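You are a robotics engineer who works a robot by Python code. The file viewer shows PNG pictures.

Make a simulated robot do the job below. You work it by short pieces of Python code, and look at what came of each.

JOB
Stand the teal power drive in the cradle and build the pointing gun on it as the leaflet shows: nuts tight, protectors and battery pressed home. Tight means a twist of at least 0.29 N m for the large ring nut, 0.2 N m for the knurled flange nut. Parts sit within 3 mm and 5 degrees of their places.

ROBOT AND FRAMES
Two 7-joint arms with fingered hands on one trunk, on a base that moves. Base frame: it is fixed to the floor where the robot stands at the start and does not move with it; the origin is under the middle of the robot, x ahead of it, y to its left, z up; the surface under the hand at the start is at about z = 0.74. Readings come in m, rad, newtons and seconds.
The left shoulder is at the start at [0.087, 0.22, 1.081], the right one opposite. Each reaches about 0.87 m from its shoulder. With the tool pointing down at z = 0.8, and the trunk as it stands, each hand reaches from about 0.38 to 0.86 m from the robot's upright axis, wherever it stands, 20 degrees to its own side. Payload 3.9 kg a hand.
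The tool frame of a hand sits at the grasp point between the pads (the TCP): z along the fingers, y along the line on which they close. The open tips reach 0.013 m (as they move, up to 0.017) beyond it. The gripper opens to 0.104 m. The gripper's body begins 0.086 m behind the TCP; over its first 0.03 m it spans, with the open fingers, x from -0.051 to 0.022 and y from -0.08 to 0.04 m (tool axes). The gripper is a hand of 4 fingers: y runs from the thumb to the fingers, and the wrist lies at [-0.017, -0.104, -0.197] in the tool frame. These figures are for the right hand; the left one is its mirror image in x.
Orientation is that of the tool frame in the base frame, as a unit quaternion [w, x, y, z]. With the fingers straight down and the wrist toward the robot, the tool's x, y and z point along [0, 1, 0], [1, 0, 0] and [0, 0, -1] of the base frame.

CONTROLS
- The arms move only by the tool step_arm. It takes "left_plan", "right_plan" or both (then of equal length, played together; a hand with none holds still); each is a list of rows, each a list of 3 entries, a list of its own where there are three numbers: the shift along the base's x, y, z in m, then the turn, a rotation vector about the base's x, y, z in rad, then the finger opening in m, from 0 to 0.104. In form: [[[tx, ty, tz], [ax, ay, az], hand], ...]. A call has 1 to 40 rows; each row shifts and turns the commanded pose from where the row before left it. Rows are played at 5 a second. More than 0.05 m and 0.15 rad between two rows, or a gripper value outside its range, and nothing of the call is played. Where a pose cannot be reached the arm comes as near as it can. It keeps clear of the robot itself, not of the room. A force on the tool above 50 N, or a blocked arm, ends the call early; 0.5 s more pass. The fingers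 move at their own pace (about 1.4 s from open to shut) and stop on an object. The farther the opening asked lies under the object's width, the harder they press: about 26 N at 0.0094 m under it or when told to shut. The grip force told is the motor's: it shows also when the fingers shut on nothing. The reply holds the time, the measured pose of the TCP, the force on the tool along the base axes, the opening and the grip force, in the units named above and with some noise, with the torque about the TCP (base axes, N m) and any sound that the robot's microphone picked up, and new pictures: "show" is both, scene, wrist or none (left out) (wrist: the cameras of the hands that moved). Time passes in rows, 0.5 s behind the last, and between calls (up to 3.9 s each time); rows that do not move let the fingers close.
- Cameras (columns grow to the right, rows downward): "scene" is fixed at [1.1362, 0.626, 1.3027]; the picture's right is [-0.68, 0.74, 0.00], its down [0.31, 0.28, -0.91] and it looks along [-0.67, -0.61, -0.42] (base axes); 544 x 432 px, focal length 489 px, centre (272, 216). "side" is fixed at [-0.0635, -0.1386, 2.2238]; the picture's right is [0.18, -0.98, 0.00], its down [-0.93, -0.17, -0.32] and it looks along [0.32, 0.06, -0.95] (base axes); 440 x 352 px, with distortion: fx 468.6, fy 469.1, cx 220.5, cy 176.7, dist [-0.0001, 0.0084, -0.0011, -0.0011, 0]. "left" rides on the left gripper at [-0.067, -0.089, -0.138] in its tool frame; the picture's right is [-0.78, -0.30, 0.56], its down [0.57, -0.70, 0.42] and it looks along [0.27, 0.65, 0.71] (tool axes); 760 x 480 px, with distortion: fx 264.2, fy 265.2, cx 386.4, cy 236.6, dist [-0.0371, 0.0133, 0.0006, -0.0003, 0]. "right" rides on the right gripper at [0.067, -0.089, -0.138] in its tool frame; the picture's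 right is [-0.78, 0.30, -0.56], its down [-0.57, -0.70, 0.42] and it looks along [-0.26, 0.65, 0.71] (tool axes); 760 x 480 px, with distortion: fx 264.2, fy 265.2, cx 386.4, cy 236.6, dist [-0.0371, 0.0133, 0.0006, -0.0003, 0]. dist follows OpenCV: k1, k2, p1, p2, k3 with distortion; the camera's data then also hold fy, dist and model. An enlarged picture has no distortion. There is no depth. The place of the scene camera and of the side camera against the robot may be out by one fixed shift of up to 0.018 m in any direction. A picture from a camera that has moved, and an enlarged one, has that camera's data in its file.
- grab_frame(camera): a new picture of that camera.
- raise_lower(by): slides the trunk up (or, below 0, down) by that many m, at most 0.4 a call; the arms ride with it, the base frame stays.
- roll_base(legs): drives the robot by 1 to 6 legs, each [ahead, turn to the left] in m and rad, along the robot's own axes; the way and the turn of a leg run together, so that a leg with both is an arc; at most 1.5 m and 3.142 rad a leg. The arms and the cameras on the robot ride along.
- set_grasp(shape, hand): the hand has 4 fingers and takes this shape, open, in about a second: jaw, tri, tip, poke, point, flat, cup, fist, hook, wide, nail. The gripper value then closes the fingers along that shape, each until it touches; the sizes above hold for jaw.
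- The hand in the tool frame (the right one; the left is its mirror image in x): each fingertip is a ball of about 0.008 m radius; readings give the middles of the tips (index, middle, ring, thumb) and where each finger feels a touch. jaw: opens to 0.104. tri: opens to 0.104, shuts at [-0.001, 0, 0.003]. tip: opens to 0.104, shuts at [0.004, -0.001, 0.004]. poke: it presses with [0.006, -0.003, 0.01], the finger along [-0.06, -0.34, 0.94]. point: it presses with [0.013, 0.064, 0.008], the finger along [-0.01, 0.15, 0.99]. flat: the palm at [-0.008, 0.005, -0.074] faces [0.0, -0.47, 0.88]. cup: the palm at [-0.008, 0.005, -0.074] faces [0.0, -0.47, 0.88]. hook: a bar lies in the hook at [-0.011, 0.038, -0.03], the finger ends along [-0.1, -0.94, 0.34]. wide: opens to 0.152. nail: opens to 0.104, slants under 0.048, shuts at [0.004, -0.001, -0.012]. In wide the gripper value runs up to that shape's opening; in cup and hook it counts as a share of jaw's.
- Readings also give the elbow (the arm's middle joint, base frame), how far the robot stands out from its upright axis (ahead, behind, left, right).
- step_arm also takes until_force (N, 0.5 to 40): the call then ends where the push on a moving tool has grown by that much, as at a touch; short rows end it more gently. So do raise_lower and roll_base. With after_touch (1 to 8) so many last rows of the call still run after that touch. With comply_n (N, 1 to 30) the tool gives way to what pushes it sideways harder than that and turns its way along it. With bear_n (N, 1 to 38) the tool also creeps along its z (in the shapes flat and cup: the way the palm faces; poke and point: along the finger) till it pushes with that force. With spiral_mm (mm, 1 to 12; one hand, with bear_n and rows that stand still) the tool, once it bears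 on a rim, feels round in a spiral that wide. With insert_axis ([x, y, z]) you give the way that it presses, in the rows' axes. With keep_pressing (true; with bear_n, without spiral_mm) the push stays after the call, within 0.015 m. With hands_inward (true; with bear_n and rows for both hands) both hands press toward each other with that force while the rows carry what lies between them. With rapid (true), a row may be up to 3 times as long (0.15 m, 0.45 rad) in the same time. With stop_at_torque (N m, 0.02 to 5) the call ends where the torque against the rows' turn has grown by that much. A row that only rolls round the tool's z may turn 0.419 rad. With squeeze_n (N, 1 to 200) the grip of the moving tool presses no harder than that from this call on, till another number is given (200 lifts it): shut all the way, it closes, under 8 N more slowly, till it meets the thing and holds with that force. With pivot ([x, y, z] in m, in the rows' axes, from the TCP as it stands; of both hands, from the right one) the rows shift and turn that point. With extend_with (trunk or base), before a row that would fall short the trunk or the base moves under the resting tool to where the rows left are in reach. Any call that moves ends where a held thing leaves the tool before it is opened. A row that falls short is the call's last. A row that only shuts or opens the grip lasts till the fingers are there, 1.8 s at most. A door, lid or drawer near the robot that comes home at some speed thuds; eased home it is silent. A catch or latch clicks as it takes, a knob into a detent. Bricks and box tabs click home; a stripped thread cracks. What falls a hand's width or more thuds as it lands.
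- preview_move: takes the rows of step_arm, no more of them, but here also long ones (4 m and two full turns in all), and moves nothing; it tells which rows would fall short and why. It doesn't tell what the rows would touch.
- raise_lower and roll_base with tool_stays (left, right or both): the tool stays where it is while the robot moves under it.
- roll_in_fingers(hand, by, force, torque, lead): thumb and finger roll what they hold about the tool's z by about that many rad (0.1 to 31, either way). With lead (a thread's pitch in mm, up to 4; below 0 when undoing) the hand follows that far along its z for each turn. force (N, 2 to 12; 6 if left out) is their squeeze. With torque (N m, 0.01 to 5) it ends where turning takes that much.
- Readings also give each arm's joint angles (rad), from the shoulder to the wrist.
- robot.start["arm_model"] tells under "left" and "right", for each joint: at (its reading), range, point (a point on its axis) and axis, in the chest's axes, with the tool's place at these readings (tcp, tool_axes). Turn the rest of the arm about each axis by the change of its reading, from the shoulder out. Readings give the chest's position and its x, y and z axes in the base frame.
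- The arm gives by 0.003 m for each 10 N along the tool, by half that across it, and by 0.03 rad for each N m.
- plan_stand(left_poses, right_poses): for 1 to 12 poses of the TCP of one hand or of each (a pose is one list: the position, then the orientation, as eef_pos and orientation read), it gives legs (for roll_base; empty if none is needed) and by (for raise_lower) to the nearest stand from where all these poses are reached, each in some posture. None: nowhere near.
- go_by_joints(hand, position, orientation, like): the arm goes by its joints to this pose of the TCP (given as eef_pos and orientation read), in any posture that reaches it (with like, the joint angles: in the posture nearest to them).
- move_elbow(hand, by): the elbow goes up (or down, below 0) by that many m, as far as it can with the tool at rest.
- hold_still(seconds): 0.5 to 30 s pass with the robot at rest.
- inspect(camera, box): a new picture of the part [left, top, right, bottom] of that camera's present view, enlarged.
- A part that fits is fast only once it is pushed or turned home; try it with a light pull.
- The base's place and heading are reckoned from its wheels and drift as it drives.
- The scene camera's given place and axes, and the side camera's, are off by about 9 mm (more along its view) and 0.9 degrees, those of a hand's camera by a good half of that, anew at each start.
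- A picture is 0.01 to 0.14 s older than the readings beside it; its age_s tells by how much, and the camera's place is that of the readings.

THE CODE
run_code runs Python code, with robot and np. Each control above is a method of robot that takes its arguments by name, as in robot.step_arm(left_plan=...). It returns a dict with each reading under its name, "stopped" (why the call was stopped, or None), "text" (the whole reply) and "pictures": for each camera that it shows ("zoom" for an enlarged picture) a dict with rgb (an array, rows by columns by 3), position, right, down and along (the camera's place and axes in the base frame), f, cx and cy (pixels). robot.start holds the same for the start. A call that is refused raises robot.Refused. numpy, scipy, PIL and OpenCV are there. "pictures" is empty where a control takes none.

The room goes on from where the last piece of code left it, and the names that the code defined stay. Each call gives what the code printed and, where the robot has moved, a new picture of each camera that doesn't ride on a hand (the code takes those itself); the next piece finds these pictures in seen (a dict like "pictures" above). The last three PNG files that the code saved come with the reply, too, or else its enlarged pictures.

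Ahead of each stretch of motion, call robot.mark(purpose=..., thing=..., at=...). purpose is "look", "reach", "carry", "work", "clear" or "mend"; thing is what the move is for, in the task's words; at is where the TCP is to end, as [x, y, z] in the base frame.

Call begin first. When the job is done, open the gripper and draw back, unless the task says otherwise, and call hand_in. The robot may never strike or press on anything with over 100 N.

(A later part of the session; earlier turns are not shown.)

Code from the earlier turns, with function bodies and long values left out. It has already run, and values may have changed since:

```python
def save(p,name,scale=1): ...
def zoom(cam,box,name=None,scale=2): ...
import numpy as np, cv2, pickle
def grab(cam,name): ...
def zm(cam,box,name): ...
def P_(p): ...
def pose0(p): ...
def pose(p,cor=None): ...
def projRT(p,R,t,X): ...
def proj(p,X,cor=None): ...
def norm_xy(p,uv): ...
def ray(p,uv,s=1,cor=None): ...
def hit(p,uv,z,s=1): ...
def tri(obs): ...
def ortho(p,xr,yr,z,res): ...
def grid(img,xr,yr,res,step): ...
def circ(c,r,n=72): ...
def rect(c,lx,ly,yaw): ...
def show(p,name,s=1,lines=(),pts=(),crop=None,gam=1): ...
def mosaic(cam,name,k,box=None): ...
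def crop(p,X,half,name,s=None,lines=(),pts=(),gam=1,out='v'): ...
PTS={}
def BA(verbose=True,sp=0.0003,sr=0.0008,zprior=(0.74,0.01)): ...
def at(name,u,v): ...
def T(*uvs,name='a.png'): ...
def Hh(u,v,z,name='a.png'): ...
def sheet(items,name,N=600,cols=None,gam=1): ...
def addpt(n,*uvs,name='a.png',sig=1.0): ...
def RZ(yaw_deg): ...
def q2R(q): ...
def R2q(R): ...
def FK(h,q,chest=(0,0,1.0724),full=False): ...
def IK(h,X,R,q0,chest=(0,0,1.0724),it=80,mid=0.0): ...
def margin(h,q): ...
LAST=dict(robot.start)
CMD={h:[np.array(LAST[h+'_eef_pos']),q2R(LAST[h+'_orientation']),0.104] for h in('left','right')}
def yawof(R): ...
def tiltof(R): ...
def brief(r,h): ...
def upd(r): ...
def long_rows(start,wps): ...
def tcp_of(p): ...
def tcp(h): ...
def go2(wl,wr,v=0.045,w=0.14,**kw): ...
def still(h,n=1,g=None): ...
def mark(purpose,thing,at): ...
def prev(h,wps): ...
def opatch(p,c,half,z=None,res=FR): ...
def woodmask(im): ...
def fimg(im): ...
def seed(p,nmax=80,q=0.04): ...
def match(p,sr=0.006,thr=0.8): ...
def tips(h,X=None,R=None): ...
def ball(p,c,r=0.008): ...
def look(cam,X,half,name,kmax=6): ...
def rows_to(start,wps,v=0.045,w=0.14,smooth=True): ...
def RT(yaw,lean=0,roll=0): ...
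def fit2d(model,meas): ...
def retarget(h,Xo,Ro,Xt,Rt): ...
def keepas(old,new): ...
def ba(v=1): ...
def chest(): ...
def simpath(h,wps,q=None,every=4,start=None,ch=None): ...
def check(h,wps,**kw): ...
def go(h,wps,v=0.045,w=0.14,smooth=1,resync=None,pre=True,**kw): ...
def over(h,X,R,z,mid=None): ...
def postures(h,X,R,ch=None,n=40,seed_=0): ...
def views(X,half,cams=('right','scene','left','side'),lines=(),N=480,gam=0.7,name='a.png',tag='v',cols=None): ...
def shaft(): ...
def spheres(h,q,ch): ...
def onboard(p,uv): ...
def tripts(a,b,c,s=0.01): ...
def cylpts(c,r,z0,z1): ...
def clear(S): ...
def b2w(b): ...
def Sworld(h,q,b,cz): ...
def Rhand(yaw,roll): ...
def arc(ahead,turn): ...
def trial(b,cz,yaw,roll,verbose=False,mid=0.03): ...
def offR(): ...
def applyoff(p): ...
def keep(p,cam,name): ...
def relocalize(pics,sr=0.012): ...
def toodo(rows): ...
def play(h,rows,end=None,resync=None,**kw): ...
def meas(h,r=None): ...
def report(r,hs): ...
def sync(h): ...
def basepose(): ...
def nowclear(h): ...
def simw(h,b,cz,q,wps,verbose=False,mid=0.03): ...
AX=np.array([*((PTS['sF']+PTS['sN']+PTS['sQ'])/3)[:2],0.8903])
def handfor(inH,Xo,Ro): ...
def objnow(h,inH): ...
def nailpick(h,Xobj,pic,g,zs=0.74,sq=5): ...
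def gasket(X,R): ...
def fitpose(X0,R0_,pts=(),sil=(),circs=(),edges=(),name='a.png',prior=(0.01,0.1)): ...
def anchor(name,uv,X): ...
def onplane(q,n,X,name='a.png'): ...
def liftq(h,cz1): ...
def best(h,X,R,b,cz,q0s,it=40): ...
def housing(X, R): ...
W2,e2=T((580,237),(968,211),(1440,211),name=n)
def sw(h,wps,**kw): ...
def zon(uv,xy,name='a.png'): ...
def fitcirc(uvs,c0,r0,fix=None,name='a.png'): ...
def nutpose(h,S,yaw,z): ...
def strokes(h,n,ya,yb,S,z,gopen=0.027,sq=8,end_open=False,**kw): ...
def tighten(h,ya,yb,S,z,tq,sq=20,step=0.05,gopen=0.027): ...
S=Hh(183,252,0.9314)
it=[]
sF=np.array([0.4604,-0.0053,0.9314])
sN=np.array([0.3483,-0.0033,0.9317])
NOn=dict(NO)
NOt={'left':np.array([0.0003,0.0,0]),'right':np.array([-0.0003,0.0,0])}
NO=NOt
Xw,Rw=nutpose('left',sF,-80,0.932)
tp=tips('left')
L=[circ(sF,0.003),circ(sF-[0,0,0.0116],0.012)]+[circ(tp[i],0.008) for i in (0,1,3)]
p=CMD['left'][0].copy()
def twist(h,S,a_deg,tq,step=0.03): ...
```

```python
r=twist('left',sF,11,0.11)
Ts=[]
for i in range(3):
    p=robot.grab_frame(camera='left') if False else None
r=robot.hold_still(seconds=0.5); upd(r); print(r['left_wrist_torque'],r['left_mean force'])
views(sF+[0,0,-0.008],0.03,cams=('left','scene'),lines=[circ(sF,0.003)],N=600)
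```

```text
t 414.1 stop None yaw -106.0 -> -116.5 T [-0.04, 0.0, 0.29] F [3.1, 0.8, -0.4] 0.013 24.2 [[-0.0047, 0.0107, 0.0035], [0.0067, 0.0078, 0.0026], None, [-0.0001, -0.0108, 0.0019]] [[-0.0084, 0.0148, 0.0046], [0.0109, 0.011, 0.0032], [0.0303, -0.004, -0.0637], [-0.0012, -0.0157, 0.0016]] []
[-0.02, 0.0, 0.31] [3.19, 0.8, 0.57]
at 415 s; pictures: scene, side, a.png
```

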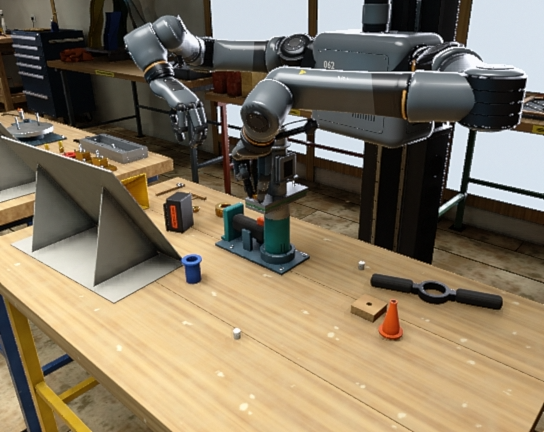

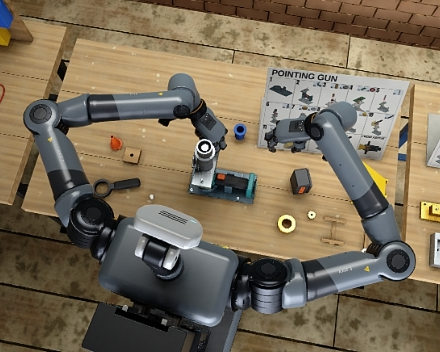

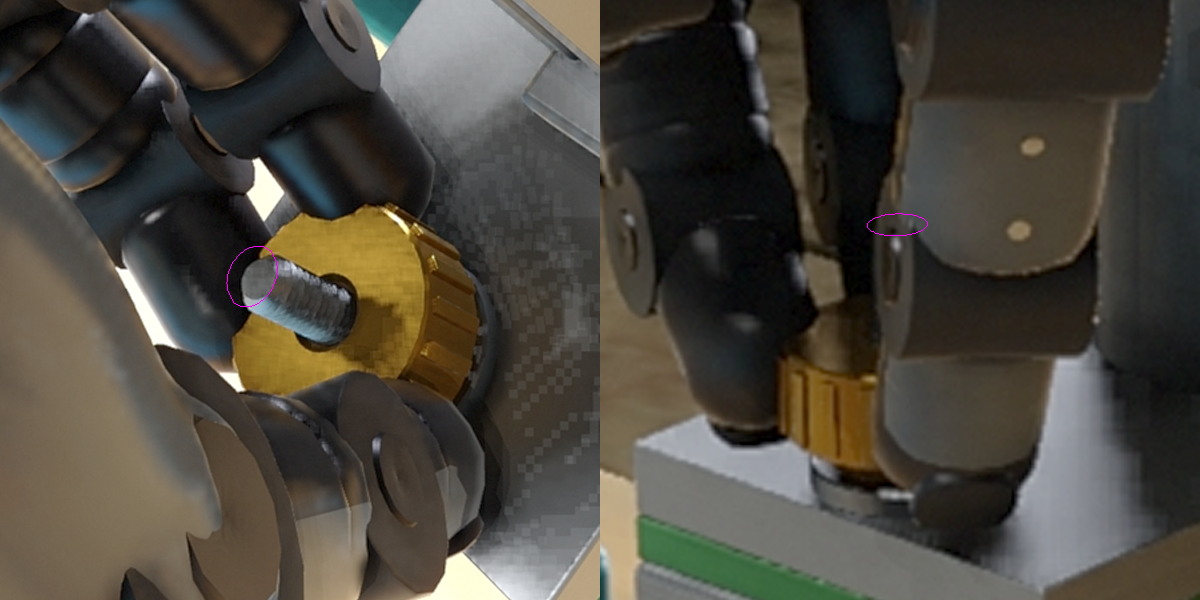

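```python
am=robot.start['arm_model']
for h in ('left','right'):
    js=am[h]['joints'] if isinstance(am[h],dict) and 'joints' in am[h] else am[h]
    print(h, js if not isinstance(js,(list,tuple)) else [(j['range'],np.round(j['point'],3).tolist(),np.round(j['axis'],2).tolist()) for j in js])
print(LAST['stands out'], LAST['trunk travel left (down, up)'])
import dis
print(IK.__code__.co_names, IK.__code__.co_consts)
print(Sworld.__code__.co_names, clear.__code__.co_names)
```

```text
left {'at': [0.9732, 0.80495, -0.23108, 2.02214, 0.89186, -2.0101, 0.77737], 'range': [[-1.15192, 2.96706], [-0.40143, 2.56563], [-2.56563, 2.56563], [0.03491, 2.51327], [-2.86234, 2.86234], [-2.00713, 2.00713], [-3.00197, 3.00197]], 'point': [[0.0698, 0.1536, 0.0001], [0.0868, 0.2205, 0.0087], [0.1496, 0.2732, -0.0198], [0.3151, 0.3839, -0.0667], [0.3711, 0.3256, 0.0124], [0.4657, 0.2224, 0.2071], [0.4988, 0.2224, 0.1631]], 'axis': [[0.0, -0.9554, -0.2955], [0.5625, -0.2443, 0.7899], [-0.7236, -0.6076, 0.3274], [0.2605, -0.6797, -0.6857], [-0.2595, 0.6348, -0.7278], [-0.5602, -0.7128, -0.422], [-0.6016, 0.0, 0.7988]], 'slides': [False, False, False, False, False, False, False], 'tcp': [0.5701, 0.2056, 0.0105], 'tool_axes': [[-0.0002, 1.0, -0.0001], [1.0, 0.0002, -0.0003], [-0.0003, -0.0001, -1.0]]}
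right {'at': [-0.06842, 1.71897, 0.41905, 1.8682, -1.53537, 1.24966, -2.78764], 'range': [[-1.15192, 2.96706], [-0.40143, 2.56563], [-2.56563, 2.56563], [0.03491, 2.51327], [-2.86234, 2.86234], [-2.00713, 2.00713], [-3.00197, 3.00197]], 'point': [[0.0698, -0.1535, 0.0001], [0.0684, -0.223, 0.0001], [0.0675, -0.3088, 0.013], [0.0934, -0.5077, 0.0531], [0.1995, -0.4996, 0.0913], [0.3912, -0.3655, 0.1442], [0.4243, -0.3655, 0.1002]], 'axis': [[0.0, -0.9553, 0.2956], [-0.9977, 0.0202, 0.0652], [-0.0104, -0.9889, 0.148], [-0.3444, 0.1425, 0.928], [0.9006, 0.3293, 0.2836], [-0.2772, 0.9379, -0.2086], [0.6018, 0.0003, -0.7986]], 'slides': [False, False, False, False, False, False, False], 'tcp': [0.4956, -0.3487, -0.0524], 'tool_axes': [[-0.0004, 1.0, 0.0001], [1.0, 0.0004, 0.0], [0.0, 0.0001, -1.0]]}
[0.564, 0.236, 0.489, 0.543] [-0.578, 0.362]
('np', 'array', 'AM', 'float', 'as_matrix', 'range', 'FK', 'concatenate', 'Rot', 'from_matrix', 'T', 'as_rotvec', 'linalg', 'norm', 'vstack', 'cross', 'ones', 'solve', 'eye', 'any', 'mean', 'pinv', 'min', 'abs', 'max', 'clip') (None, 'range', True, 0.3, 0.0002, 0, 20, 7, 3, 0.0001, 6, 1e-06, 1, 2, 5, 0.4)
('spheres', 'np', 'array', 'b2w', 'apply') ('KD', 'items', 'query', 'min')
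at 415 s; pictures: none, as the robot has not moved
```

```python
LIM=np.array(am['left']['range'])
def ikw(h,X,R,q,b,cz,it=150,mid=0.03):
    Rb_,tb=b2w(b); return IK(h,Rb_.inv().apply(np.array(X)-tb),Rb_.inv()*R,np.array(q),np.array([0,0,cz]),it=it,mid=mid)
def marg(q): return float(np.min(np.minimum(q-LIM[:,0],LIM[:,1]-q)))
NO=NOn
import time
t0=time.time()
for b in [(-0.13,0.03,-0.143),(-0.2,0.04,-0.143),(-0.2,0.1,-0.6),(-0.18,-0.05,0.35)]:
  for h,ys in (('right',[-58,-75,-90,-105,-120]),('left',[78,90,105,120])):
    for seed in ([0.5,0.8,-0.5,1.9,0,-1.3,2.5],[0.5,0.8,-0.5,1.9,2.6,1.3,-0.3],[0.5,0.8,-0.5,1.9,-2.6,1.3,-0.3]):
        q=np.array(seed); out=[]
        for y in ys:
            X,R=nutpose(h,sN,y,0.905); q,e=ikw(h,X,R,q,b,1.15,it=80); out.append((y,round(e,3),round(marg(q),2)))
            if y in(-90,90): q9=q.copy()
        print(b,h,[(a,float(c),d) for a,c,d in out],q9.round(2))
print(time.time()-t0)
```

```text
(-0.13, 0.03, -0.143) right [(-58, 0.0, 0.1), (-75, 0.0, 0.09), (-90, 0.016, 0.0), (-105, 0.0, 0.01), (-120, 0.0, 0.0)] [ 1.57  0.36 -1.47  1.68  1.51 -2.01  3.  ]
(-0.13, 0.03, -0.143) right [(-58, 0.016, 0.0), (-75, 0.056, 0.0), (-90, 0.092, 0.0), (-105, 0.128, 0.0), (-120, 0.162, 0.0)] [ 0.19 -0.4  -0.48  1.89  2.08  2.01 -1.76]
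(-0.13, 0.03, -0.143) right [(-58, 0.0, 0.14), (-75, 0.0, 0.12), (-90, 0.0, 0.12), (-105, 0.0, 0.12), (-120, 0.0, 0.12)] [ 1.7   0.34 -1.59  1.33 -1.63  1.89 -0.44]
(-0.13, 0.03, -0.143) left [(78, 0.025, 0.0), (90, 0.0, 0.0), (105, 0.0, 0.0), (120, 0.017, 0.0)] [ 2.29  0.27 -2.18  1.75  2.32 -1.33  3.  ]
(-0.13, 0.03, -0.143) left [(78, 0.078, 0.0), (90, 0.107, 0.0), (105, 0.143, 0.0), (120, 0.176, 0.0)] [ 0.12 -0.4  -0.37  1.99  1.99  2.01 -1.69]
(-0.13, 0.03, -0.143) left [(78, 0.0, 0.08), (90, 0.0, 0.11), (105, 0.0, 0.13), (120, 0.0, 0.15)] [ 1.67  0.52 -1.63  1.42 -1.51  1.89 -0.25]
(-0.2, 0.04, -0.143) right [(-58, 0.0, 0.04), (-75, 0.0, 0.07), (-90, 0.0, 0.07), (-105, 0.0, 0.01), (-120, 0.0, 0.0)] [ 1.62  0.3  -1.54  1.44  1.47 -1.94  2.86]
(-0.2, 0.04, -0.143) right [(-58, 0.0, 0.0), (-75, 0.037, 0.0), (-90, 0.072, 0.0), (-105, 0.046, 0.0), (-120, 0.036, 0.0)] [ 0.68 -0.4  -0.14  1.41  2.24  2.01 -1.67]
(-0.2, 0.04, -0.143) right [(-58, 0.0, 0.09), (-75, 0.0, 0.08), (-90, 0.0, 0.06), (-105, 0.0, 0.05), (-120, 0.0, 0.02)] [ 1.6   0.26 -1.45  1.03 -1.86  1.94 -0.69]
(-0.2, 0.04, -0.143) left [(78, 0.0, 0.06), (90, 0.011, 0.0), (105, 0.0, 0.0), (120, 0.0, 0.0)] [ 1.54  0.45 -1.48  1.47  1.54 -2.01  3.  ]
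(-0.2, 0.04, -0.143) left [(78, 0.062, 0.0), (90, 0.09, 0.0), (105, 0.046, 0.0), (120, 0.027, 0.0)] [ 0.62 -0.4   0.01  1.51  2.11  2.01 -1.62]
(-0.2, 0.04, -0.143) left [(78, 0.0, 0.06), (90, 0.0, 0.07), (105, 0.0, 0.05), (120, 0.0, 0.04)] [ 1.61  0.42 -1.55  1.11 -1.66  1.94 -0.48]
(-0.2, 0.1, -0.6) right [(-58, 0.0, 0.16), (-75, 0.0, 0.07), (-90, 0.0, 0.04), (-105, 0.008, 0.0), (-120, 0.037, 0.0)] [ 1.5  -0.36 -1.23  0.8   0.83 -1.97  2.31]
(-0.2, 0.1, -0.6) right [(-58, 0.0, 0.0), (-75, 0.009, 0.0), (-90, 0.04, 0.0), (-105, 0.072, 0.0), (-120, 0.134, 0.0)] [ 1.12 -0.4  -0.49  0.95  2.86  2.01 -1.45]
(-0.2, 0.1, -0.6) right [(-58, 0.0, 0.31), (-75, 0.0, 0.21), (-90, 0.0, 0.04), (-105, 0.017, 0.0), (-120, 0.066, 0.0)] [ 1.75 -0.36 -1.3   0.41 -2.1   1.8  -1.13]
(-0.2, 0.1, -0.6) left [(78, 0.029, 0.0), (90, 0.0, 0.0), (105, 0.007, 0.0), (120, 0.041, 0.0)] [ 2.22  0.6  -2.47  1.77  2.35 -1.31  3.  ]
(-0.2, 0.1, -0.6) left [(78, 0.056, 0.0), (90, 0.081, 0.0), (105, 0.003, 0.0), (120, 0.0, 0.03)] [ 0.65 -0.4   0.47  1.75  1.78  2.01 -1.77]
(-0.2, 0.1, -0.6) left [(78, 0.0, 0.06), (90, 0.0, 0.08), (105, 0.0, 0.1), (120, 0.0, 0.12)] [ 1.5   0.97 -1.58  1.46 -1.54  1.93 -0.23]
(-0.18, -0.05, 0.35) right [(-58, 0.0, 0.05), (-75, 0.009, 0.0), (-90, 0.0, 0.0), (-105, 0.0, 0.0), (-120, 0.008, 0.0)] [ 2.22  0.49 -2.31  1.77  2.26 -1.35  3.  ]
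(-0.18, -0.05, 0.35) right [(-58, 0.015, 0.0), (-75, 0.055, 0.0), (-90, 0.092, 0.0), (-105, 0.127, 0.0), (-120, 0.034, 0.0)] [ 0.36 -0.4   0.03  1.89  1.94  2.01 -1.76]
(-0.18, -0.05, 0.35) right [(-58, 0.0, 0.07), (-75, 0.0, 0.08), (-90, 0.0, 0.09), (-105, 0.0, 0.11), (-120, 0.0, 0.13)] [ 1.57  0.77 -1.6   1.44 -1.57  1.92 -0.28]
(-0.18, -0.05, 0.35) left [(78, 0.0, 0.12), (90, 0.0, 0.1), (105, 0.0, 0.08), (120, 0.0, 0.01)] [ 1.7   0.02 -1.54  1.26  1.46 -1.9   2.75]
(-0.18, -0.05, 0.35) left [(78, 0.051, 0.0), (90, 0.054, 0.0), (105, 0.037, 0.0), (120, 0.018, 0.0)] [ 1.37 -0.4  -0.24  0.53  2.86  2.01 -1.29]
(-0.18, -0.05, 0.35) left [(78, 0.0, 0.1), (90, 0.0, 0.09), (105, 0.0, 0.05), (120, 0.0, 0.01)] [ 1.68 -0.02 -1.42  0.85 -1.9   1.92 -0.79]
3.7050259113311768
at 415 s; pictures: none, as the robot has not moved
```

```python
P1=np.array([0.66,0.126,0.748]); P2=np.array([0.318,0.169,0.748])
it=[]
for X in (P1,P2):
    for c in ('scene','side'):
        nm='w%d'%len(it); look(c,X,0.025,nm); it.append((nm,X,0.02,[]))
sheet(it,'a.png',N=450,gam=1.3)
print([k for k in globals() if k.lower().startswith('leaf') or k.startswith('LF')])
import os; print(sorted(f for f in os.listdir('.') if f.endswith('.png')))
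```

```text
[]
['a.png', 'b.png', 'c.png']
at 415 s; pictures: a.png
```

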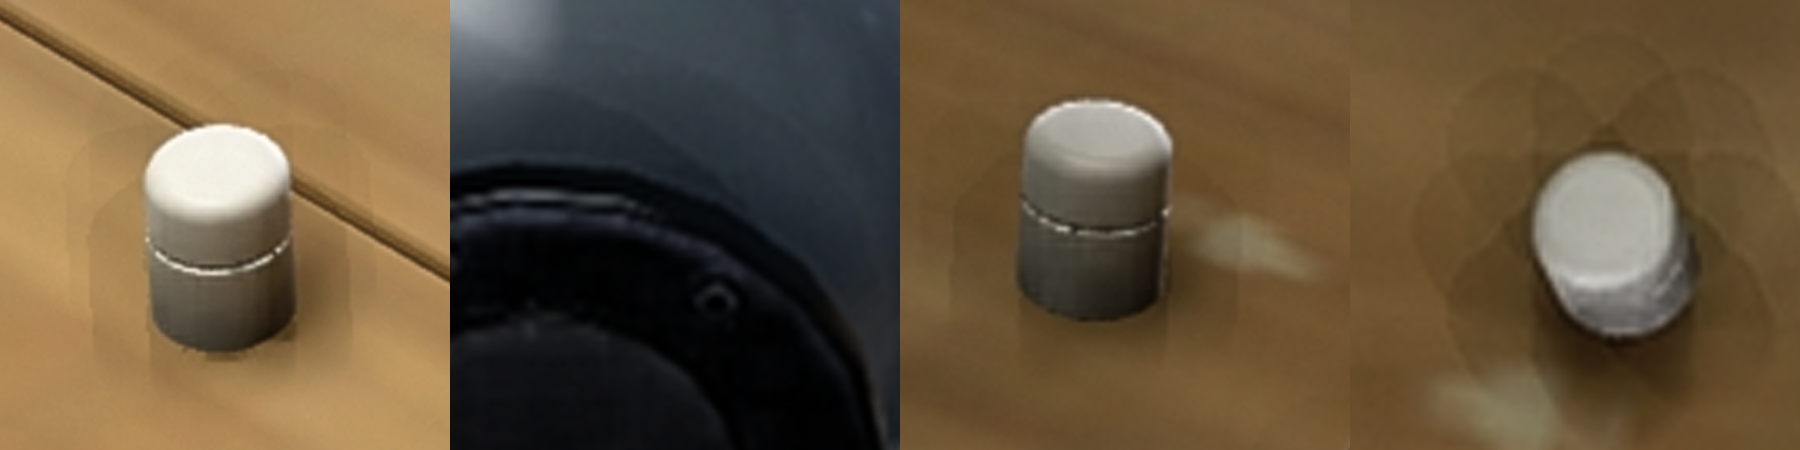

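```python
X2,e=T((1098,127),(1604,212)); print(X2,e, Hh(1090,283,0.74))
B1=Hh(224,310,0.74); print(B1, zon((217,160),B1), Hh(217,160,X2[2]))
print(np.linalg.norm(Hh(145,185,0.752)-Hh(290,175,0.752)))
res=[]
for bx in (-0.10,-0.14,-0.18):
  for by in (0.03,0.08):
    for hd in (-0.143,-0.3,-0.45):
      for cz in (1.15,1.22,1.30):
        q=np.array([0.9,0.4,-0.9,1.6,0.5,-1.7,2.3]); m=[]
        for y in (-55,-68,-80):
            X,R=nutpose('right',sN,y,0.905); q,e=ikw('right',X,R,q,(bx,by,hd),cz,it=60,mid=0.02); m.append(marg(q)-10*e)
        res.append((round(min(m),2),bx,by,hd,cz,q.round(2)))
res.sort(key=lambda t:-t[0])
for t in res[:22]: print(t)
```

```text
[0.3174 0.1651 0.7563] [0.1 0.1] [0.3168 0.1652 0.74  ]
[0.6615 0.1269 0.74  ] (np.float64(0.7564388452466688), np.float64(0.0001333920483533402)) [0.6613 0.1269 0.7563]
0.012864704920037618
(np.float64(0.17), -0.18, 0.08, -0.45, 1.3, array([ 1.05, -0.22, -1.35,  0.97,  0.51, -1.84,  2.32]))
(np.float64(0.09), -0.18, 0.03, -0.3, 1.3, array([ 1.01, -0.17, -1.3 ,  1.02,  0.51, -1.92,  2.41]))
(np.float64(0.07), -0.14, 0.03, -0.45, 1.3, array([ 1.  , -0.28, -1.38,  1.05,  0.49, -1.93,  2.42]))
(np.float64(0.06), -0.18, 0.08, -0.3, 1.3, array([ 0.94, -0.01, -1.26,  1.19,  0.45, -1.95,  2.37]))
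(np.float64(0.05), -0.1, 0.08, -0.45, 1.15, array([ 1.62,  0.2 , -1.5 ,  1.76,  1.34, -1.95,  2.8 ]))
(np.float64(0.05), -0.14, 0.08, -0.3, 1.15, array([ 1.57,  0.33, -1.5 ,  1.74,  1.33, -1.95,  2.78]))
(np.float64(0.05), -0.14, 0.08, -0.45, 1.3, array([ 0.94, -0.12, -1.35,  1.21,  0.43, -1.96,  2.37]))
(np.float64(0.04), -0.1, 0.03, -0.3, 1.15, array([ 1.66,  0.23, -1.52,  1.77,  1.46, -1.94,  2.94]))
(np.float64(0.04), -0.1, 0.03, -0.45, 1.15, array([ 1.68,  0.04, -1.5 ,  1.62,  1.39, -1.95,  2.83]))
(np.float64(0.04), -0.1, 0.08, -0.3, 1.15, array([ 1.61,  0.39, -1.53,  1.9 ,  1.4 , -1.94,  2.91]))
(np.float64(0.04), -0.14, 0.03, -0.143, 1.15, array([ 1.6 ,  0.4 , -1.53,  1.77,  1.45, -1.94,  2.92]))
(np.float64(0.04), -0.14, 0.03, -0.3, 1.15, array([ 1.62,  0.18, -1.5 ,  1.6 ,  1.37, -1.95,  2.81]))
(np.float64(0.04), -0.14, 0.03, -0.45, 1.15, array([ 1.63, -0.03, -1.46,  1.43,  1.28, -1.96,  2.68]))
(np.float64(0.04), -0.14, 0.08, -0.45, 1.15, array([ 1.58,  0.13, -1.47,  1.57,  1.24, -1.96,  2.66]))
(np.float64(0.04), -0.18, 0.03, -0.143, 1.15, array([ 1.56,  0.34, -1.5 ,  1.6 ,  1.36, -1.96,  2.79]))
(np.float64(0.04), -0.18, 0.03, -0.3, 1.15, array([ 1.57,  0.1 , -1.46,  1.4 ,  1.26, -1.97,  2.66]))
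(np.float64(0.04), -0.18, 0.08, -0.143, 1.15, array([ 1.51,  0.5 , -1.49,  1.73,  1.31, -1.96,  2.76]))
(np.float64(0.03), -0.1, 0.03, -0.3, 1.22, array([ 1.43,  0.16, -1.55,  1.68,  1.22, -1.97,  2.91]))
(np.float64(0.03), -0.1, 0.08, -0.3, 1.22, array([ 1.38,  0.31, -1.55,  1.81,  1.16, -1.97,  2.88]))
(np.float64(0.03), -0.1, 0.08, -0.45, 1.3, array([ 1.06,  0.02, -1.51,  1.47,  0.7 , -1.98,  2.61]))
(np.float64(0.03), -0.14, 0.03, -0.143, 1.22, array([ 1.37,  0.32, -1.52,  1.69,  1.2 , -1.97,  2.9 ]))
(np.float64(0.03), -0.14, 0.03, -0.3, 1.22, array([ 1.38,  0.1 , -1.5 ,  1.51,  1.11, -1.98,  2.76]))
at 415 s; pictures: none, as the robot has not moved
```

```python
P1=np.array([0.6614,0.1269,0.7563]); P2=np.array([0.3172,0.1651,0.7563])
PO={'left':np.array([0.0012,-0.0015,0]),'right':np.array([-0.0012,-0.0015,0])}
sync('left'); p=CMD['left'][0].copy()
R=RZ(-85); Xt=P1-R.apply(PO['left'])
w=[([p[0]+0.001,p[1],0.94],RZ(-110),0.034,0.015),([p[0]+0.03,p[1]+0.008,0.955],RZ(-100),0.034,0.025),([0.6,0.085,0.88],R,0.03),([Xt[0],Xt[1],0.81],R,0.028),([Xt[0],Xt[1],0.782],R,0.028,0.02)]
print(sw('left',w),check('left',w))
mark('clear','knurled flange nut',w[1][0])
r=play('left',still('left',1,0.032))
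mark('reach','protector',[Xt[0],Xt[1],0.7565])
r=go('left',w)
tp=tips('left')
views(P1,0.035,cams=('left','scene','side'),lines=[circ(P1,0.0065)]+[circ(tp[i],0.008) for i in (0,1,3)],N=500,gam=1)
```

```text
(0.0, array([ 0.92,  0.95, -0.97,  1.36,  1.83, -1.05, -0.98]), {'board': 0.16, 'housing': 9.0, 'stator': 0.136, 'drive': 0.006, 'rotor': 0.005, 'table': 0.052}) True
left t 416.1 pos [ 0.4604 -0.0056  0.919 ] yaw -117.1 tilt [-0.3  0. ] -cmd [-0.9 -1.2 -0.4] F [-0.3, -0.1, -0.3] T [0.0, 0.01, 0.0] open 0.0332 grip 0.0 q [ 1.24  1.14 -1.13  2.07  2.05 -1.1  -0.83]
    left_mean force: [1.62, -0.01, 0.48]
left t 419.3 pos [0.6585 0.1228 0.7807] yaw -85.7 tilt [0.1 0.3] -cmd [-1.8 -2.5 -1.3] F [0.5, 0.1, -0.1] T [-0.02, 0.03, 0.0] open 0.0281 grip 0.1 q [ 1.07  1.   -1.2   1.35  2.   -0.96 -1.03]
at 419 s; pictures: scene, side, a.png
```

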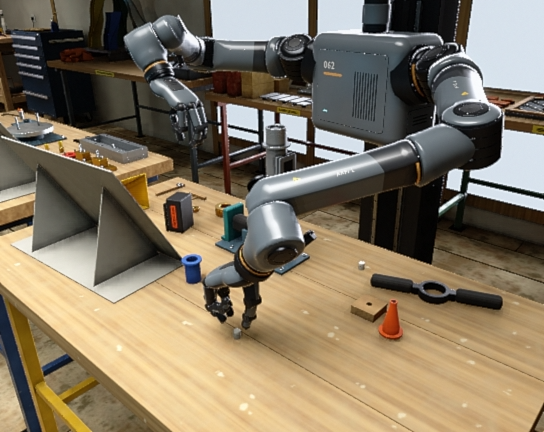

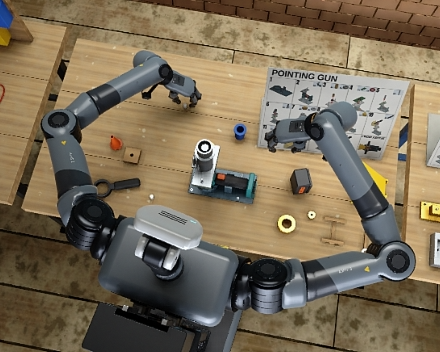

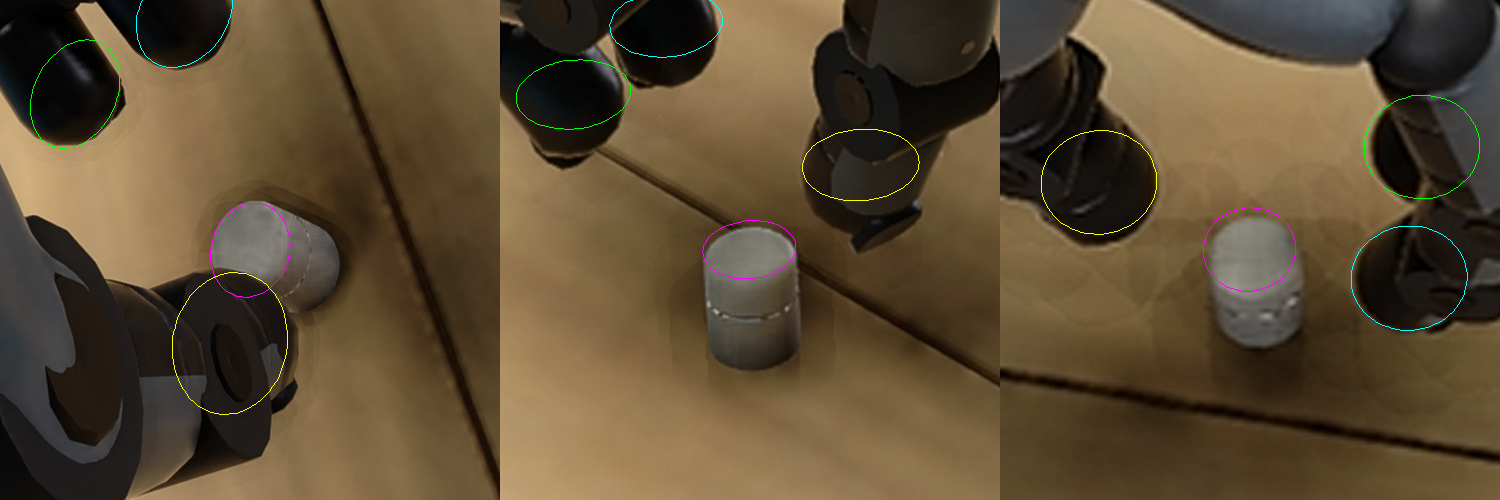

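```python
X,R=tcp('left'); d=P1-(X+R.apply(PO['left'])); d[2]=0; print(d)
p=CMD['left'][0]+d
r=go('left',[([p[0],p[1],0.768],None,0.024,0.008),([p[0],p[1],0.7572],None,0.022,0.004)],smooth=0,pre=False,until_force=3)
r=play('left',still('left',2,0.0),squeeze_n=7)
tp=tips('left'); print(LAST['left_fingertips'])
views(P1-[0,0,0.005],0.025,cams=('left','scene','side'),lines=[circ(P1,0.0065)],N=500,gam=0.8)
```

```text
[0.0015 0.0015 0.    ]
left t 420.9 pos [0.6607 0.1263 0.7587] yaw -85.6 tilt [0.1 0.3] -cmd [-1.1 -0.6  1.5] F [-0.4, 0.1, -0.4] T [0.02, 0.0, -0.01] open 0.0228 grip 0.1 q [ 1.04  0.96 -1.19  1.29  2.   -0.95 -1.08]
left t 422.4 pos [0.6606 0.1264 0.7592] yaw -85.6 tilt [0.1 0.3] -cmd [-1.2 -0.4  2. ] F [0.9, 0.3, 1.2] T [0.03, 0.02, -0.02] open 0.0029 grip 4.7 q [ 1.04  0.96 -1.19  1.29  2.   -0.95 -1.08]
    left_mean force: [-0.25, -0.15, 0.28] | left_touch: [[-0.0027, 0.005, 0.0048], [0.0057, 0.0039, 0.0041], -, [0.0013, -0.0065, 0.0036]]
[[-0.0073, 0.0089, 0.0036], [0.0116, 0.0077, 0.0038], [0.0306, -0.0074, -0.0571], [0.0002, -0.0122, 0.0028]]
at 422 s; pictures: scene, side, a.png
```

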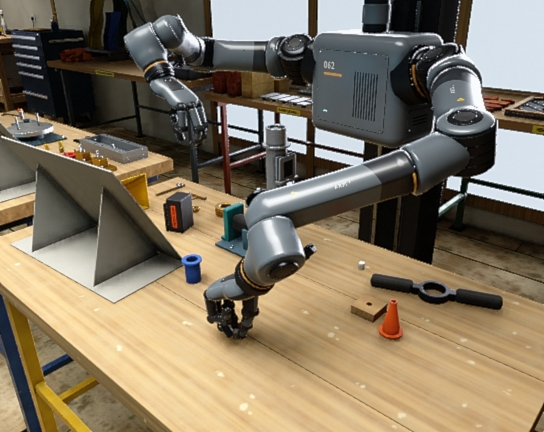

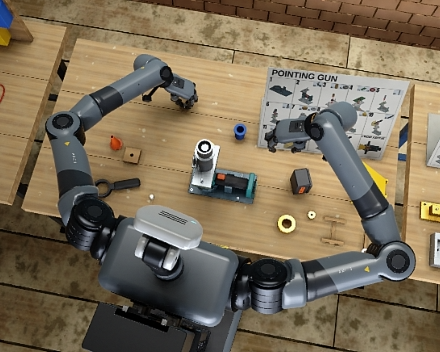

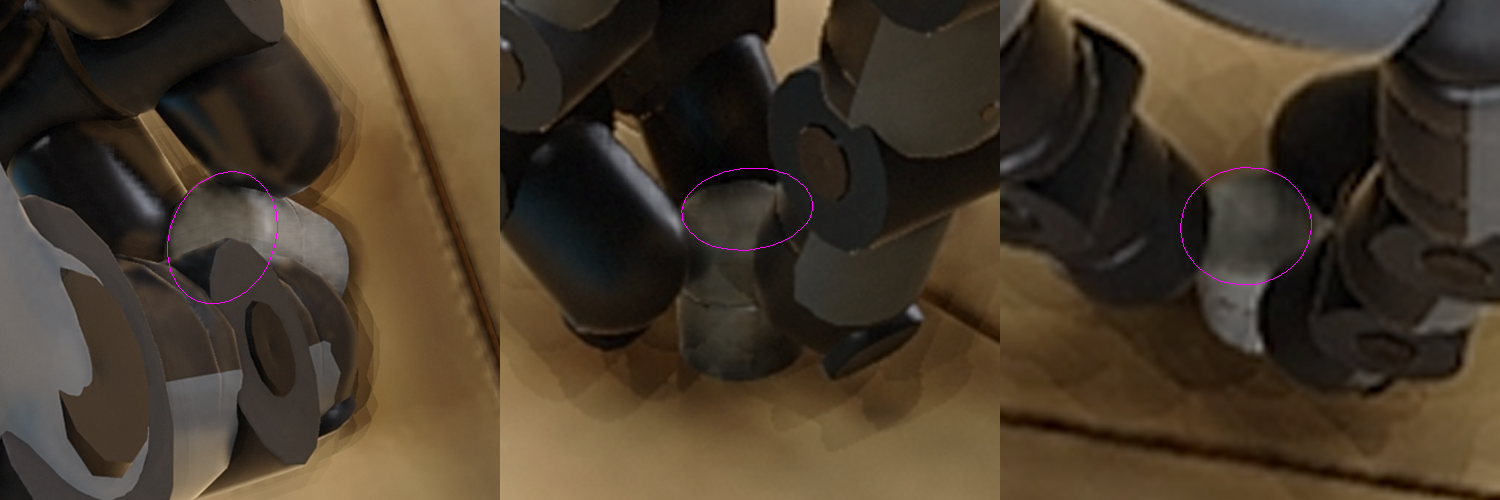

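```python
p=CMD['left'][0].copy()
r=play('left',still('left',1,0.016))
r=go('left',[([p[0],p[1],p[2]-0.0035],None,0.016,0.002)],smooth=0,pre=False,until_force=2.5)
r=play('left',still('left',2,0.0),squeeze_n=7)
print(LAST['left_fingertips'])
views(P1-[0,0,0.005],0.025,cams=('left','scene','side'),lines=[circ(P1,0.0065)],N=500,gam=0.8)
```

```text
left t 423.8 pos [0.6606 0.1263 0.7589] yaw -85.6 tilt [0.1 0.3] -cmd [-1.2 -0.5  1.7] F [0.6, 0.5, 0.4] T [0.03, 0.02, 0.01] open 0.0165 grip 0.0 q [ 1.04  0.96 -1.19  1.29  2.   -0.95 -1.08]
    left_mean force: [0.08, 0.21, 0.15]
left t 424.5 pos [0.6603 0.1267 0.7537] yaw -85.7 tilt [0.2 0.5] -cmd [-1.6 -0.1 -0. ] F [0.1, 0.1, 0.2] T [0.01, -0.05, 0.0] open 0.0162 grip 0.1 q [ 1.03  0.95 -1.19  1.28  1.99 -0.94 -1.08]
left t 426.0 pos [0.6603 0.1267 0.7538] yaw -85.7 tilt [0.2 0.5] -cmd [-1.5 -0.1  0.1] F [0.0, -0.6, 0.0] T [-0.01, 0.02, -0.02] open 0.0057 grip 5.5 q [ 1.03  0.95 -1.19  1.28  1.99 -0.94 -1.08]
    left_mean force: [0.23, -0.16, 0.15] | left_touch: [[-0.0042, 0.0082, 0.0039], [0.0058, 0.0067, 0.0038], -, [0.0012, -0.0041, 0.0039]]
[[-0.0078, 0.0123, 0.003], [0.0104, 0.0099, 0.0038], [0.0301, -0.0074, -0.0604], [-0.0001, -0.01, 0.0034]]
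at 426 s; pictures: scene, side, a.png
```

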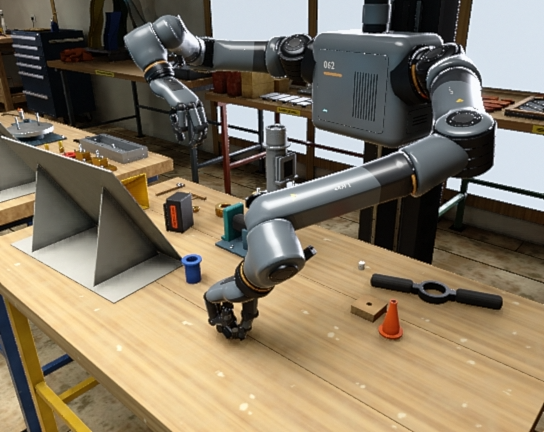

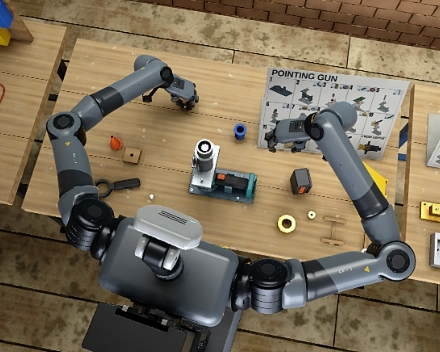

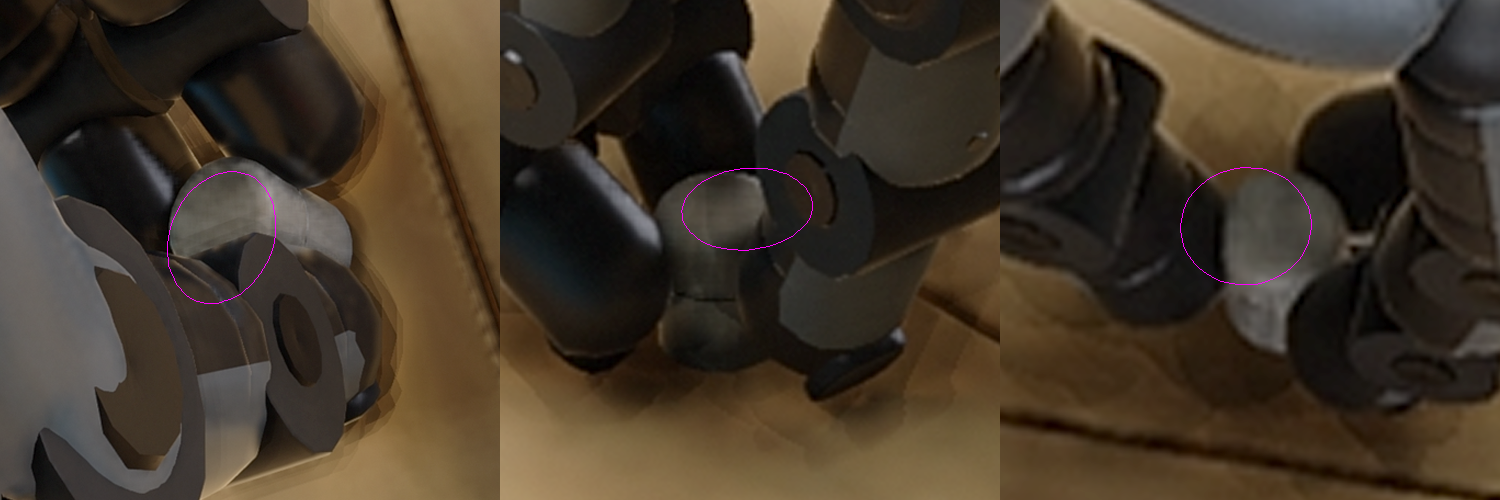

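```python
sync('left'); p=CMD['left'][0].copy()
PinH=(np.array([0.001,0.002,-0.0025]),RZ(-85).inv())
mark('carry','protector',[0.60,0.33,0.98])
w=[([p[0],p[1],0.785],None,0.0,0.012),([0.65,0.16,0.87],RZ(-80),0.0,0.035),([0.60,0.32,0.98],RZ(-70),0.0)]
print(sw('left',w),check('left',w))
r=go('left',w)
print(r['left_opening'],r['left_touch'])
mark('reach','washer',[0.26,-0.25,0.997])
r=robot.roll_base(legs=[[-0.16,-0.16]]); upd(r); print(r['stopped'],r['robot x, y, heading'],r['chest position'],r['left_eef_pos'],r['right_eef_pos'],r['left_opening'])
mosaic('left','L10',2); mosaic('right','R10',2)
print(relocalize(['L10','R10']))
sync('left'); sync('right'); print(basepose(),tcp('left')[0],tcp('right')[0])
show('R10','a.png')
```

```text
(0.0, array([ 0.77,  1.66, -0.65,  1.68,  2.21, -1.2 , -0.89]), {'board': 0.217, 'housing': 9.0, 'stator': 0.14, 'drive': 0.179, 'rotor': 0.207, 'table': 0.034}) True
left t 428.9 pos [0.6    0.3198 0.9797] yaw -70.0 tilt [-0.1 -0.3] -cmd [-0.  -0.2 -0.3] F [-0.1, -0.7, 0.2] T [-0.03, -0.04, -0.04] open 0.0052 grip 6.6 q [ 1.09  1.71 -1.03  1.67  2.31 -1.15 -0.94]
    left_touch: [[-0.0029, 0.0066, 0.0038], [0.0056, 0.0055, 0.0036], -, [0.0016, -0.004, 0.0036]]
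0.0052 [[-0.0029, 0.0066, 0.0038], [0.0056, 0.0055, 0.0036], None, [0.0016, -0.004, 0.0036]]
None [-0.1435, 0.0454, -0.302] [-0.1441, 0.0449, 1.1238] [0.4915, 0.2535, 0.9783] [0.2656, -0.2549, 0.9966] 0.0052
L10 matched 30 median off mm [ 1.94 -0.49  0.  ] sd [0.23 0.4  0.  ]
R10 matched 23 median off mm [ 0.54 -0.83  0.  ] sd [0.32 1.67 0.  ]
n 45 OFF [-1.5718  0.5771  1.1594] err 0.6 2.6
L10 matched 28 median off mm [0.4  0.21 0.  ] sd [0.15 0.23 0.  ]
R10 matched 24 median off mm [-0.89 -0.11  0.  ] sd [0.53 1.51 0.  ]
n 44 OFF [-1.5506  0.5438  1.197 ] err 0.6 2.5
None
((np.float64(-0.14570421322496405), np.float64(0.04527124542803207), np.float64(-0.3008030436246046)), np.float64(1.1237999999999997)) [0.4898 0.2562 0.9785] [ 0.2645 -0.2546  0.9977]
at 431 s; pictures: scene, side, a.png
```

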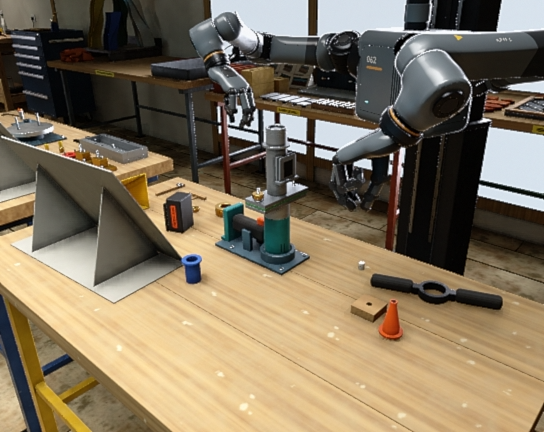

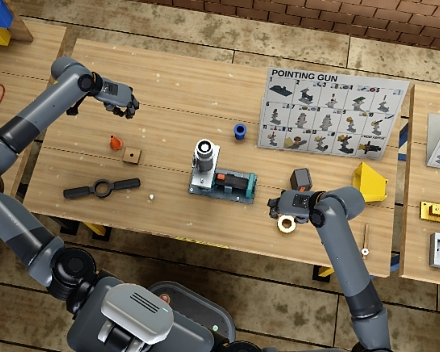

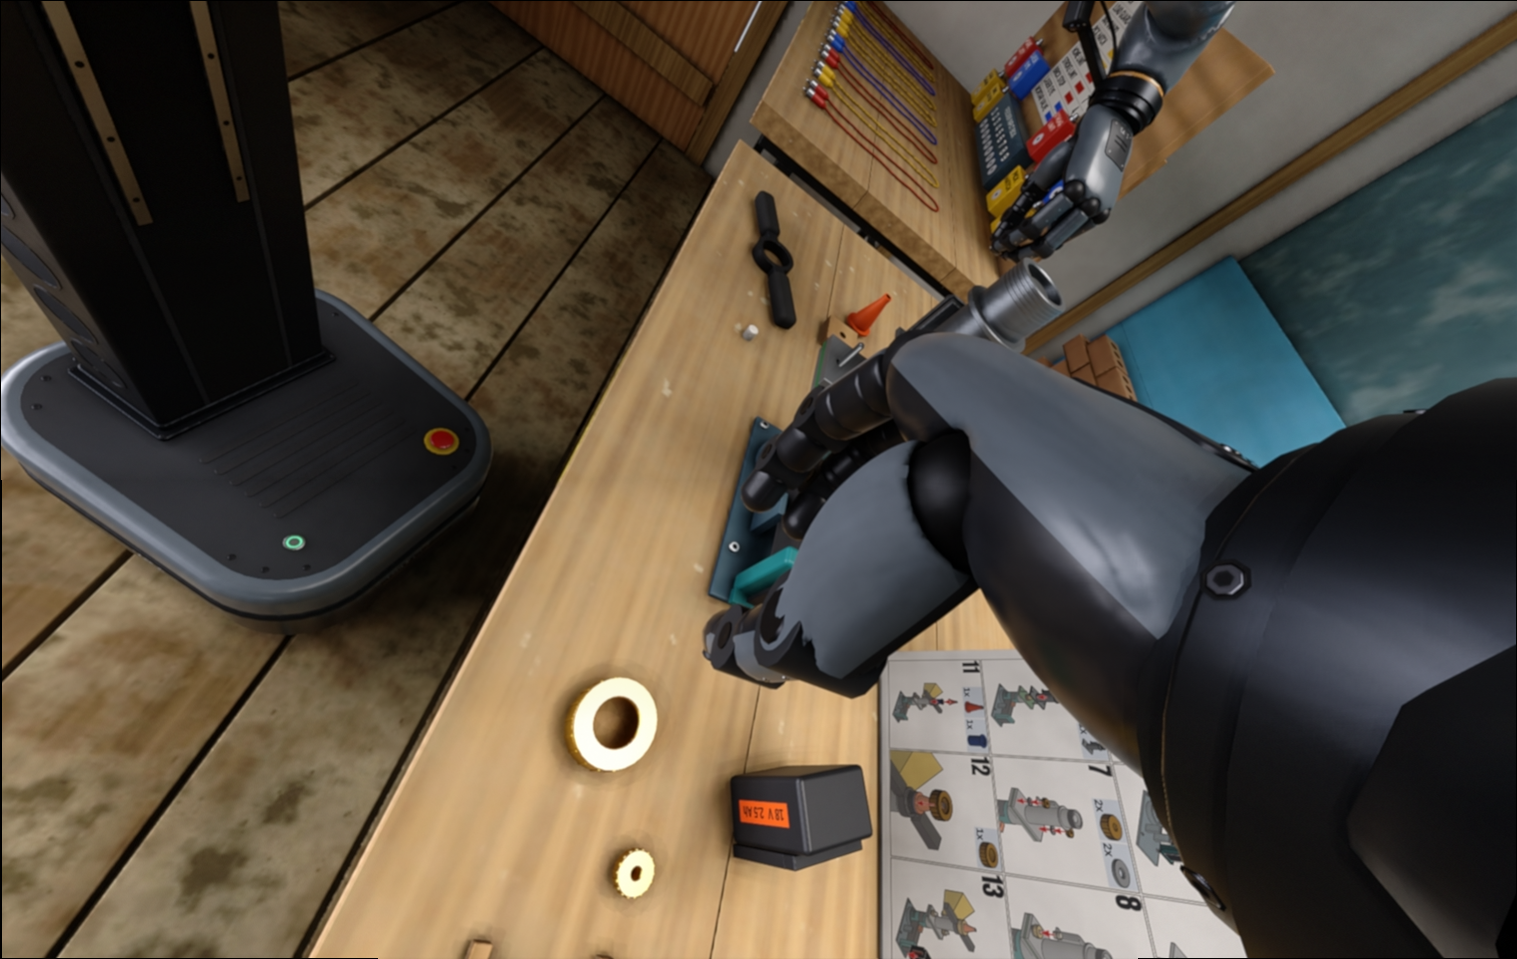

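```python
print(W2)
W2=np.array([0.264,-0.5377,0.7532]); N2=np.array([0.353,-0.354,0.754])
it=[]
for X,r_ in ((W2,0.0105),(N2,0.0125)):
    for c in ('scene','side','right'):
        nm='w%d'%len(it); look(c,X,0.035,nm); it.append((nm,X,0.03,[circ(X,r_)]))
sheet(it,'a.png',N=450,cols=3)
NO=NOt
Xw=W2+[0,0,0.001]
w=[([0.28,-0.38,0.96],RZ(20),0.04),([0.27,-0.50,0.88],RZ(-60),0.036),([Xw[0],Xw[1],0.80],RZ(-90),0.034),([Xw[0],Xw[1],0.754],RZ(-90),0.034)]
print(sw('right',w),check('right',w))
for yp in (-60,-70):
    w2=w+[([Xw[0],Xw[1],0.80],RZ(-90),0.0),([0.26,-0.3,0.93],RZ(-70),0.0),([0.28,-0.06,0.96],RZ(yp),0.0),([sN[0]-0.02,sN[1],0.955],RZ(yp),0.0),([sN[0],sN[1],0.945],RZ(yp),0.0),([sN[0],sN[1],0.918],RZ(yp),0.0)]
    print(sw('right',w2),check('right',w2))
```

```text
[ 0.264  -0.5377  0.7532]
(0.0, array([ 0.58,  1.2 , -0.97,  1.72,  0.62, -1.49,  2.03]), {'board': 0.272, 'housing': 9.0, 'stator': 0.368, 'drive': 0.212, 'rotor': 0.216, 'table': 0.024}) True
(0.0, array([ 1.99,  0.34, -1.73,  1.8 ,  1.52, -1.58,  2.55]), {'board': 0.264, 'housing': 9.0, 'stator': 0.233, 'drive': -0.008, 'rotor': -0.003, 'table': 0.024}) True
(0.0, array([ 2.06,  0.27, -1.77,  1.71,  1.68, -1.58,  2.65]), {'board': 0.267, 'housing': 9.0, 'stator': 0.237, 'drive': -0.006, 'rotor': 0.0, 'table': 0.024}) True
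at 431 s; pictures: scene, side, a.png
```

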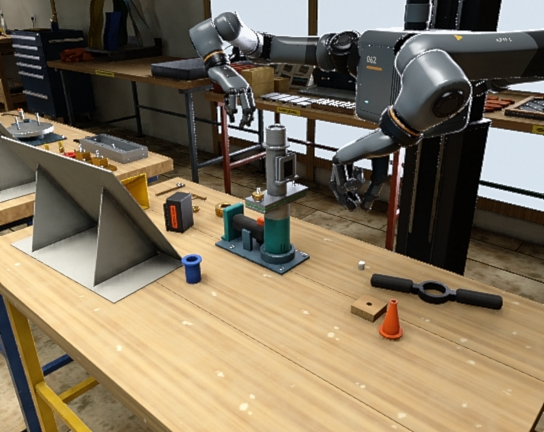

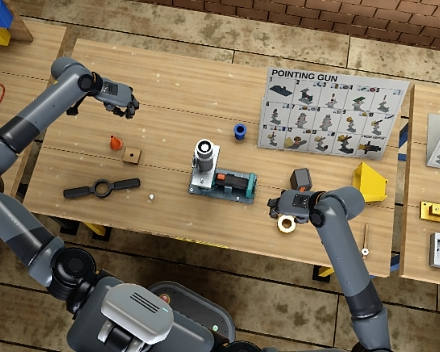

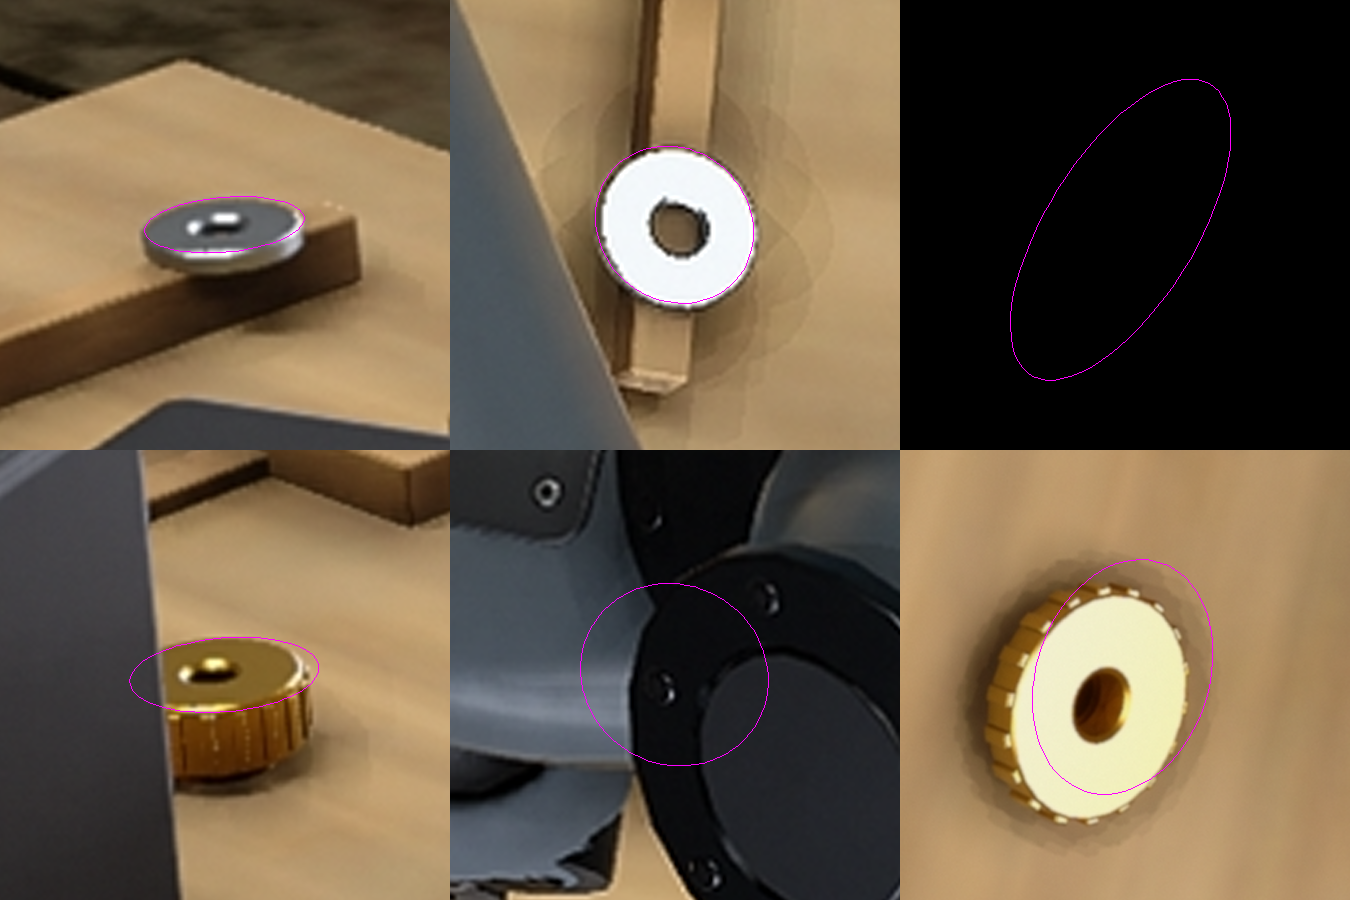

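```python
N2,e=T((210,674),(1102,706)); print(N2,e)
W2=np.array([0.2636,-0.538,0.7532])
R=RZ(-90); Xt=W2-R.apply([0.0,0.0,0]); 
w=[([0.28,-0.38,0.96],RZ(15),0.04),([0.27,-0.50,0.88],RZ(-62),0.036),([Xt[0],Xt[1],0.805],R,0.034),([Xt[0],Xt[1],0.778],R,0.034,0.02)]
mark('reach','washer',[Xt[0],Xt[1],0.754])
r=go('right',w)
tp=tips('right')
views(W2+[0,0,0.005],0.04,cams=('right','scene','side'),lines=[circ(W2,0.0105)]+[circ(tp[i],0.008) for i in (0,1,3)],N=500,gam=0.9)
```

```text
[ 0.3519 -0.358   0.7525] [0.4 0.4]
right t 436.7 pos [ 0.2624 -0.5388  0.7783] yaw -90.0 tilt [-0.  0.] -cmd [-1.2 -0.8  0.3] F [-0.1, 0.2, 0.2] T [-0.03, -0.05, 0.0] open 0.0335 grip 0.0 q [ 0.62  1.24 -1.    1.76  0.66 -1.5   2.03]
at 437 s; pictures: scene, side, a.png
```

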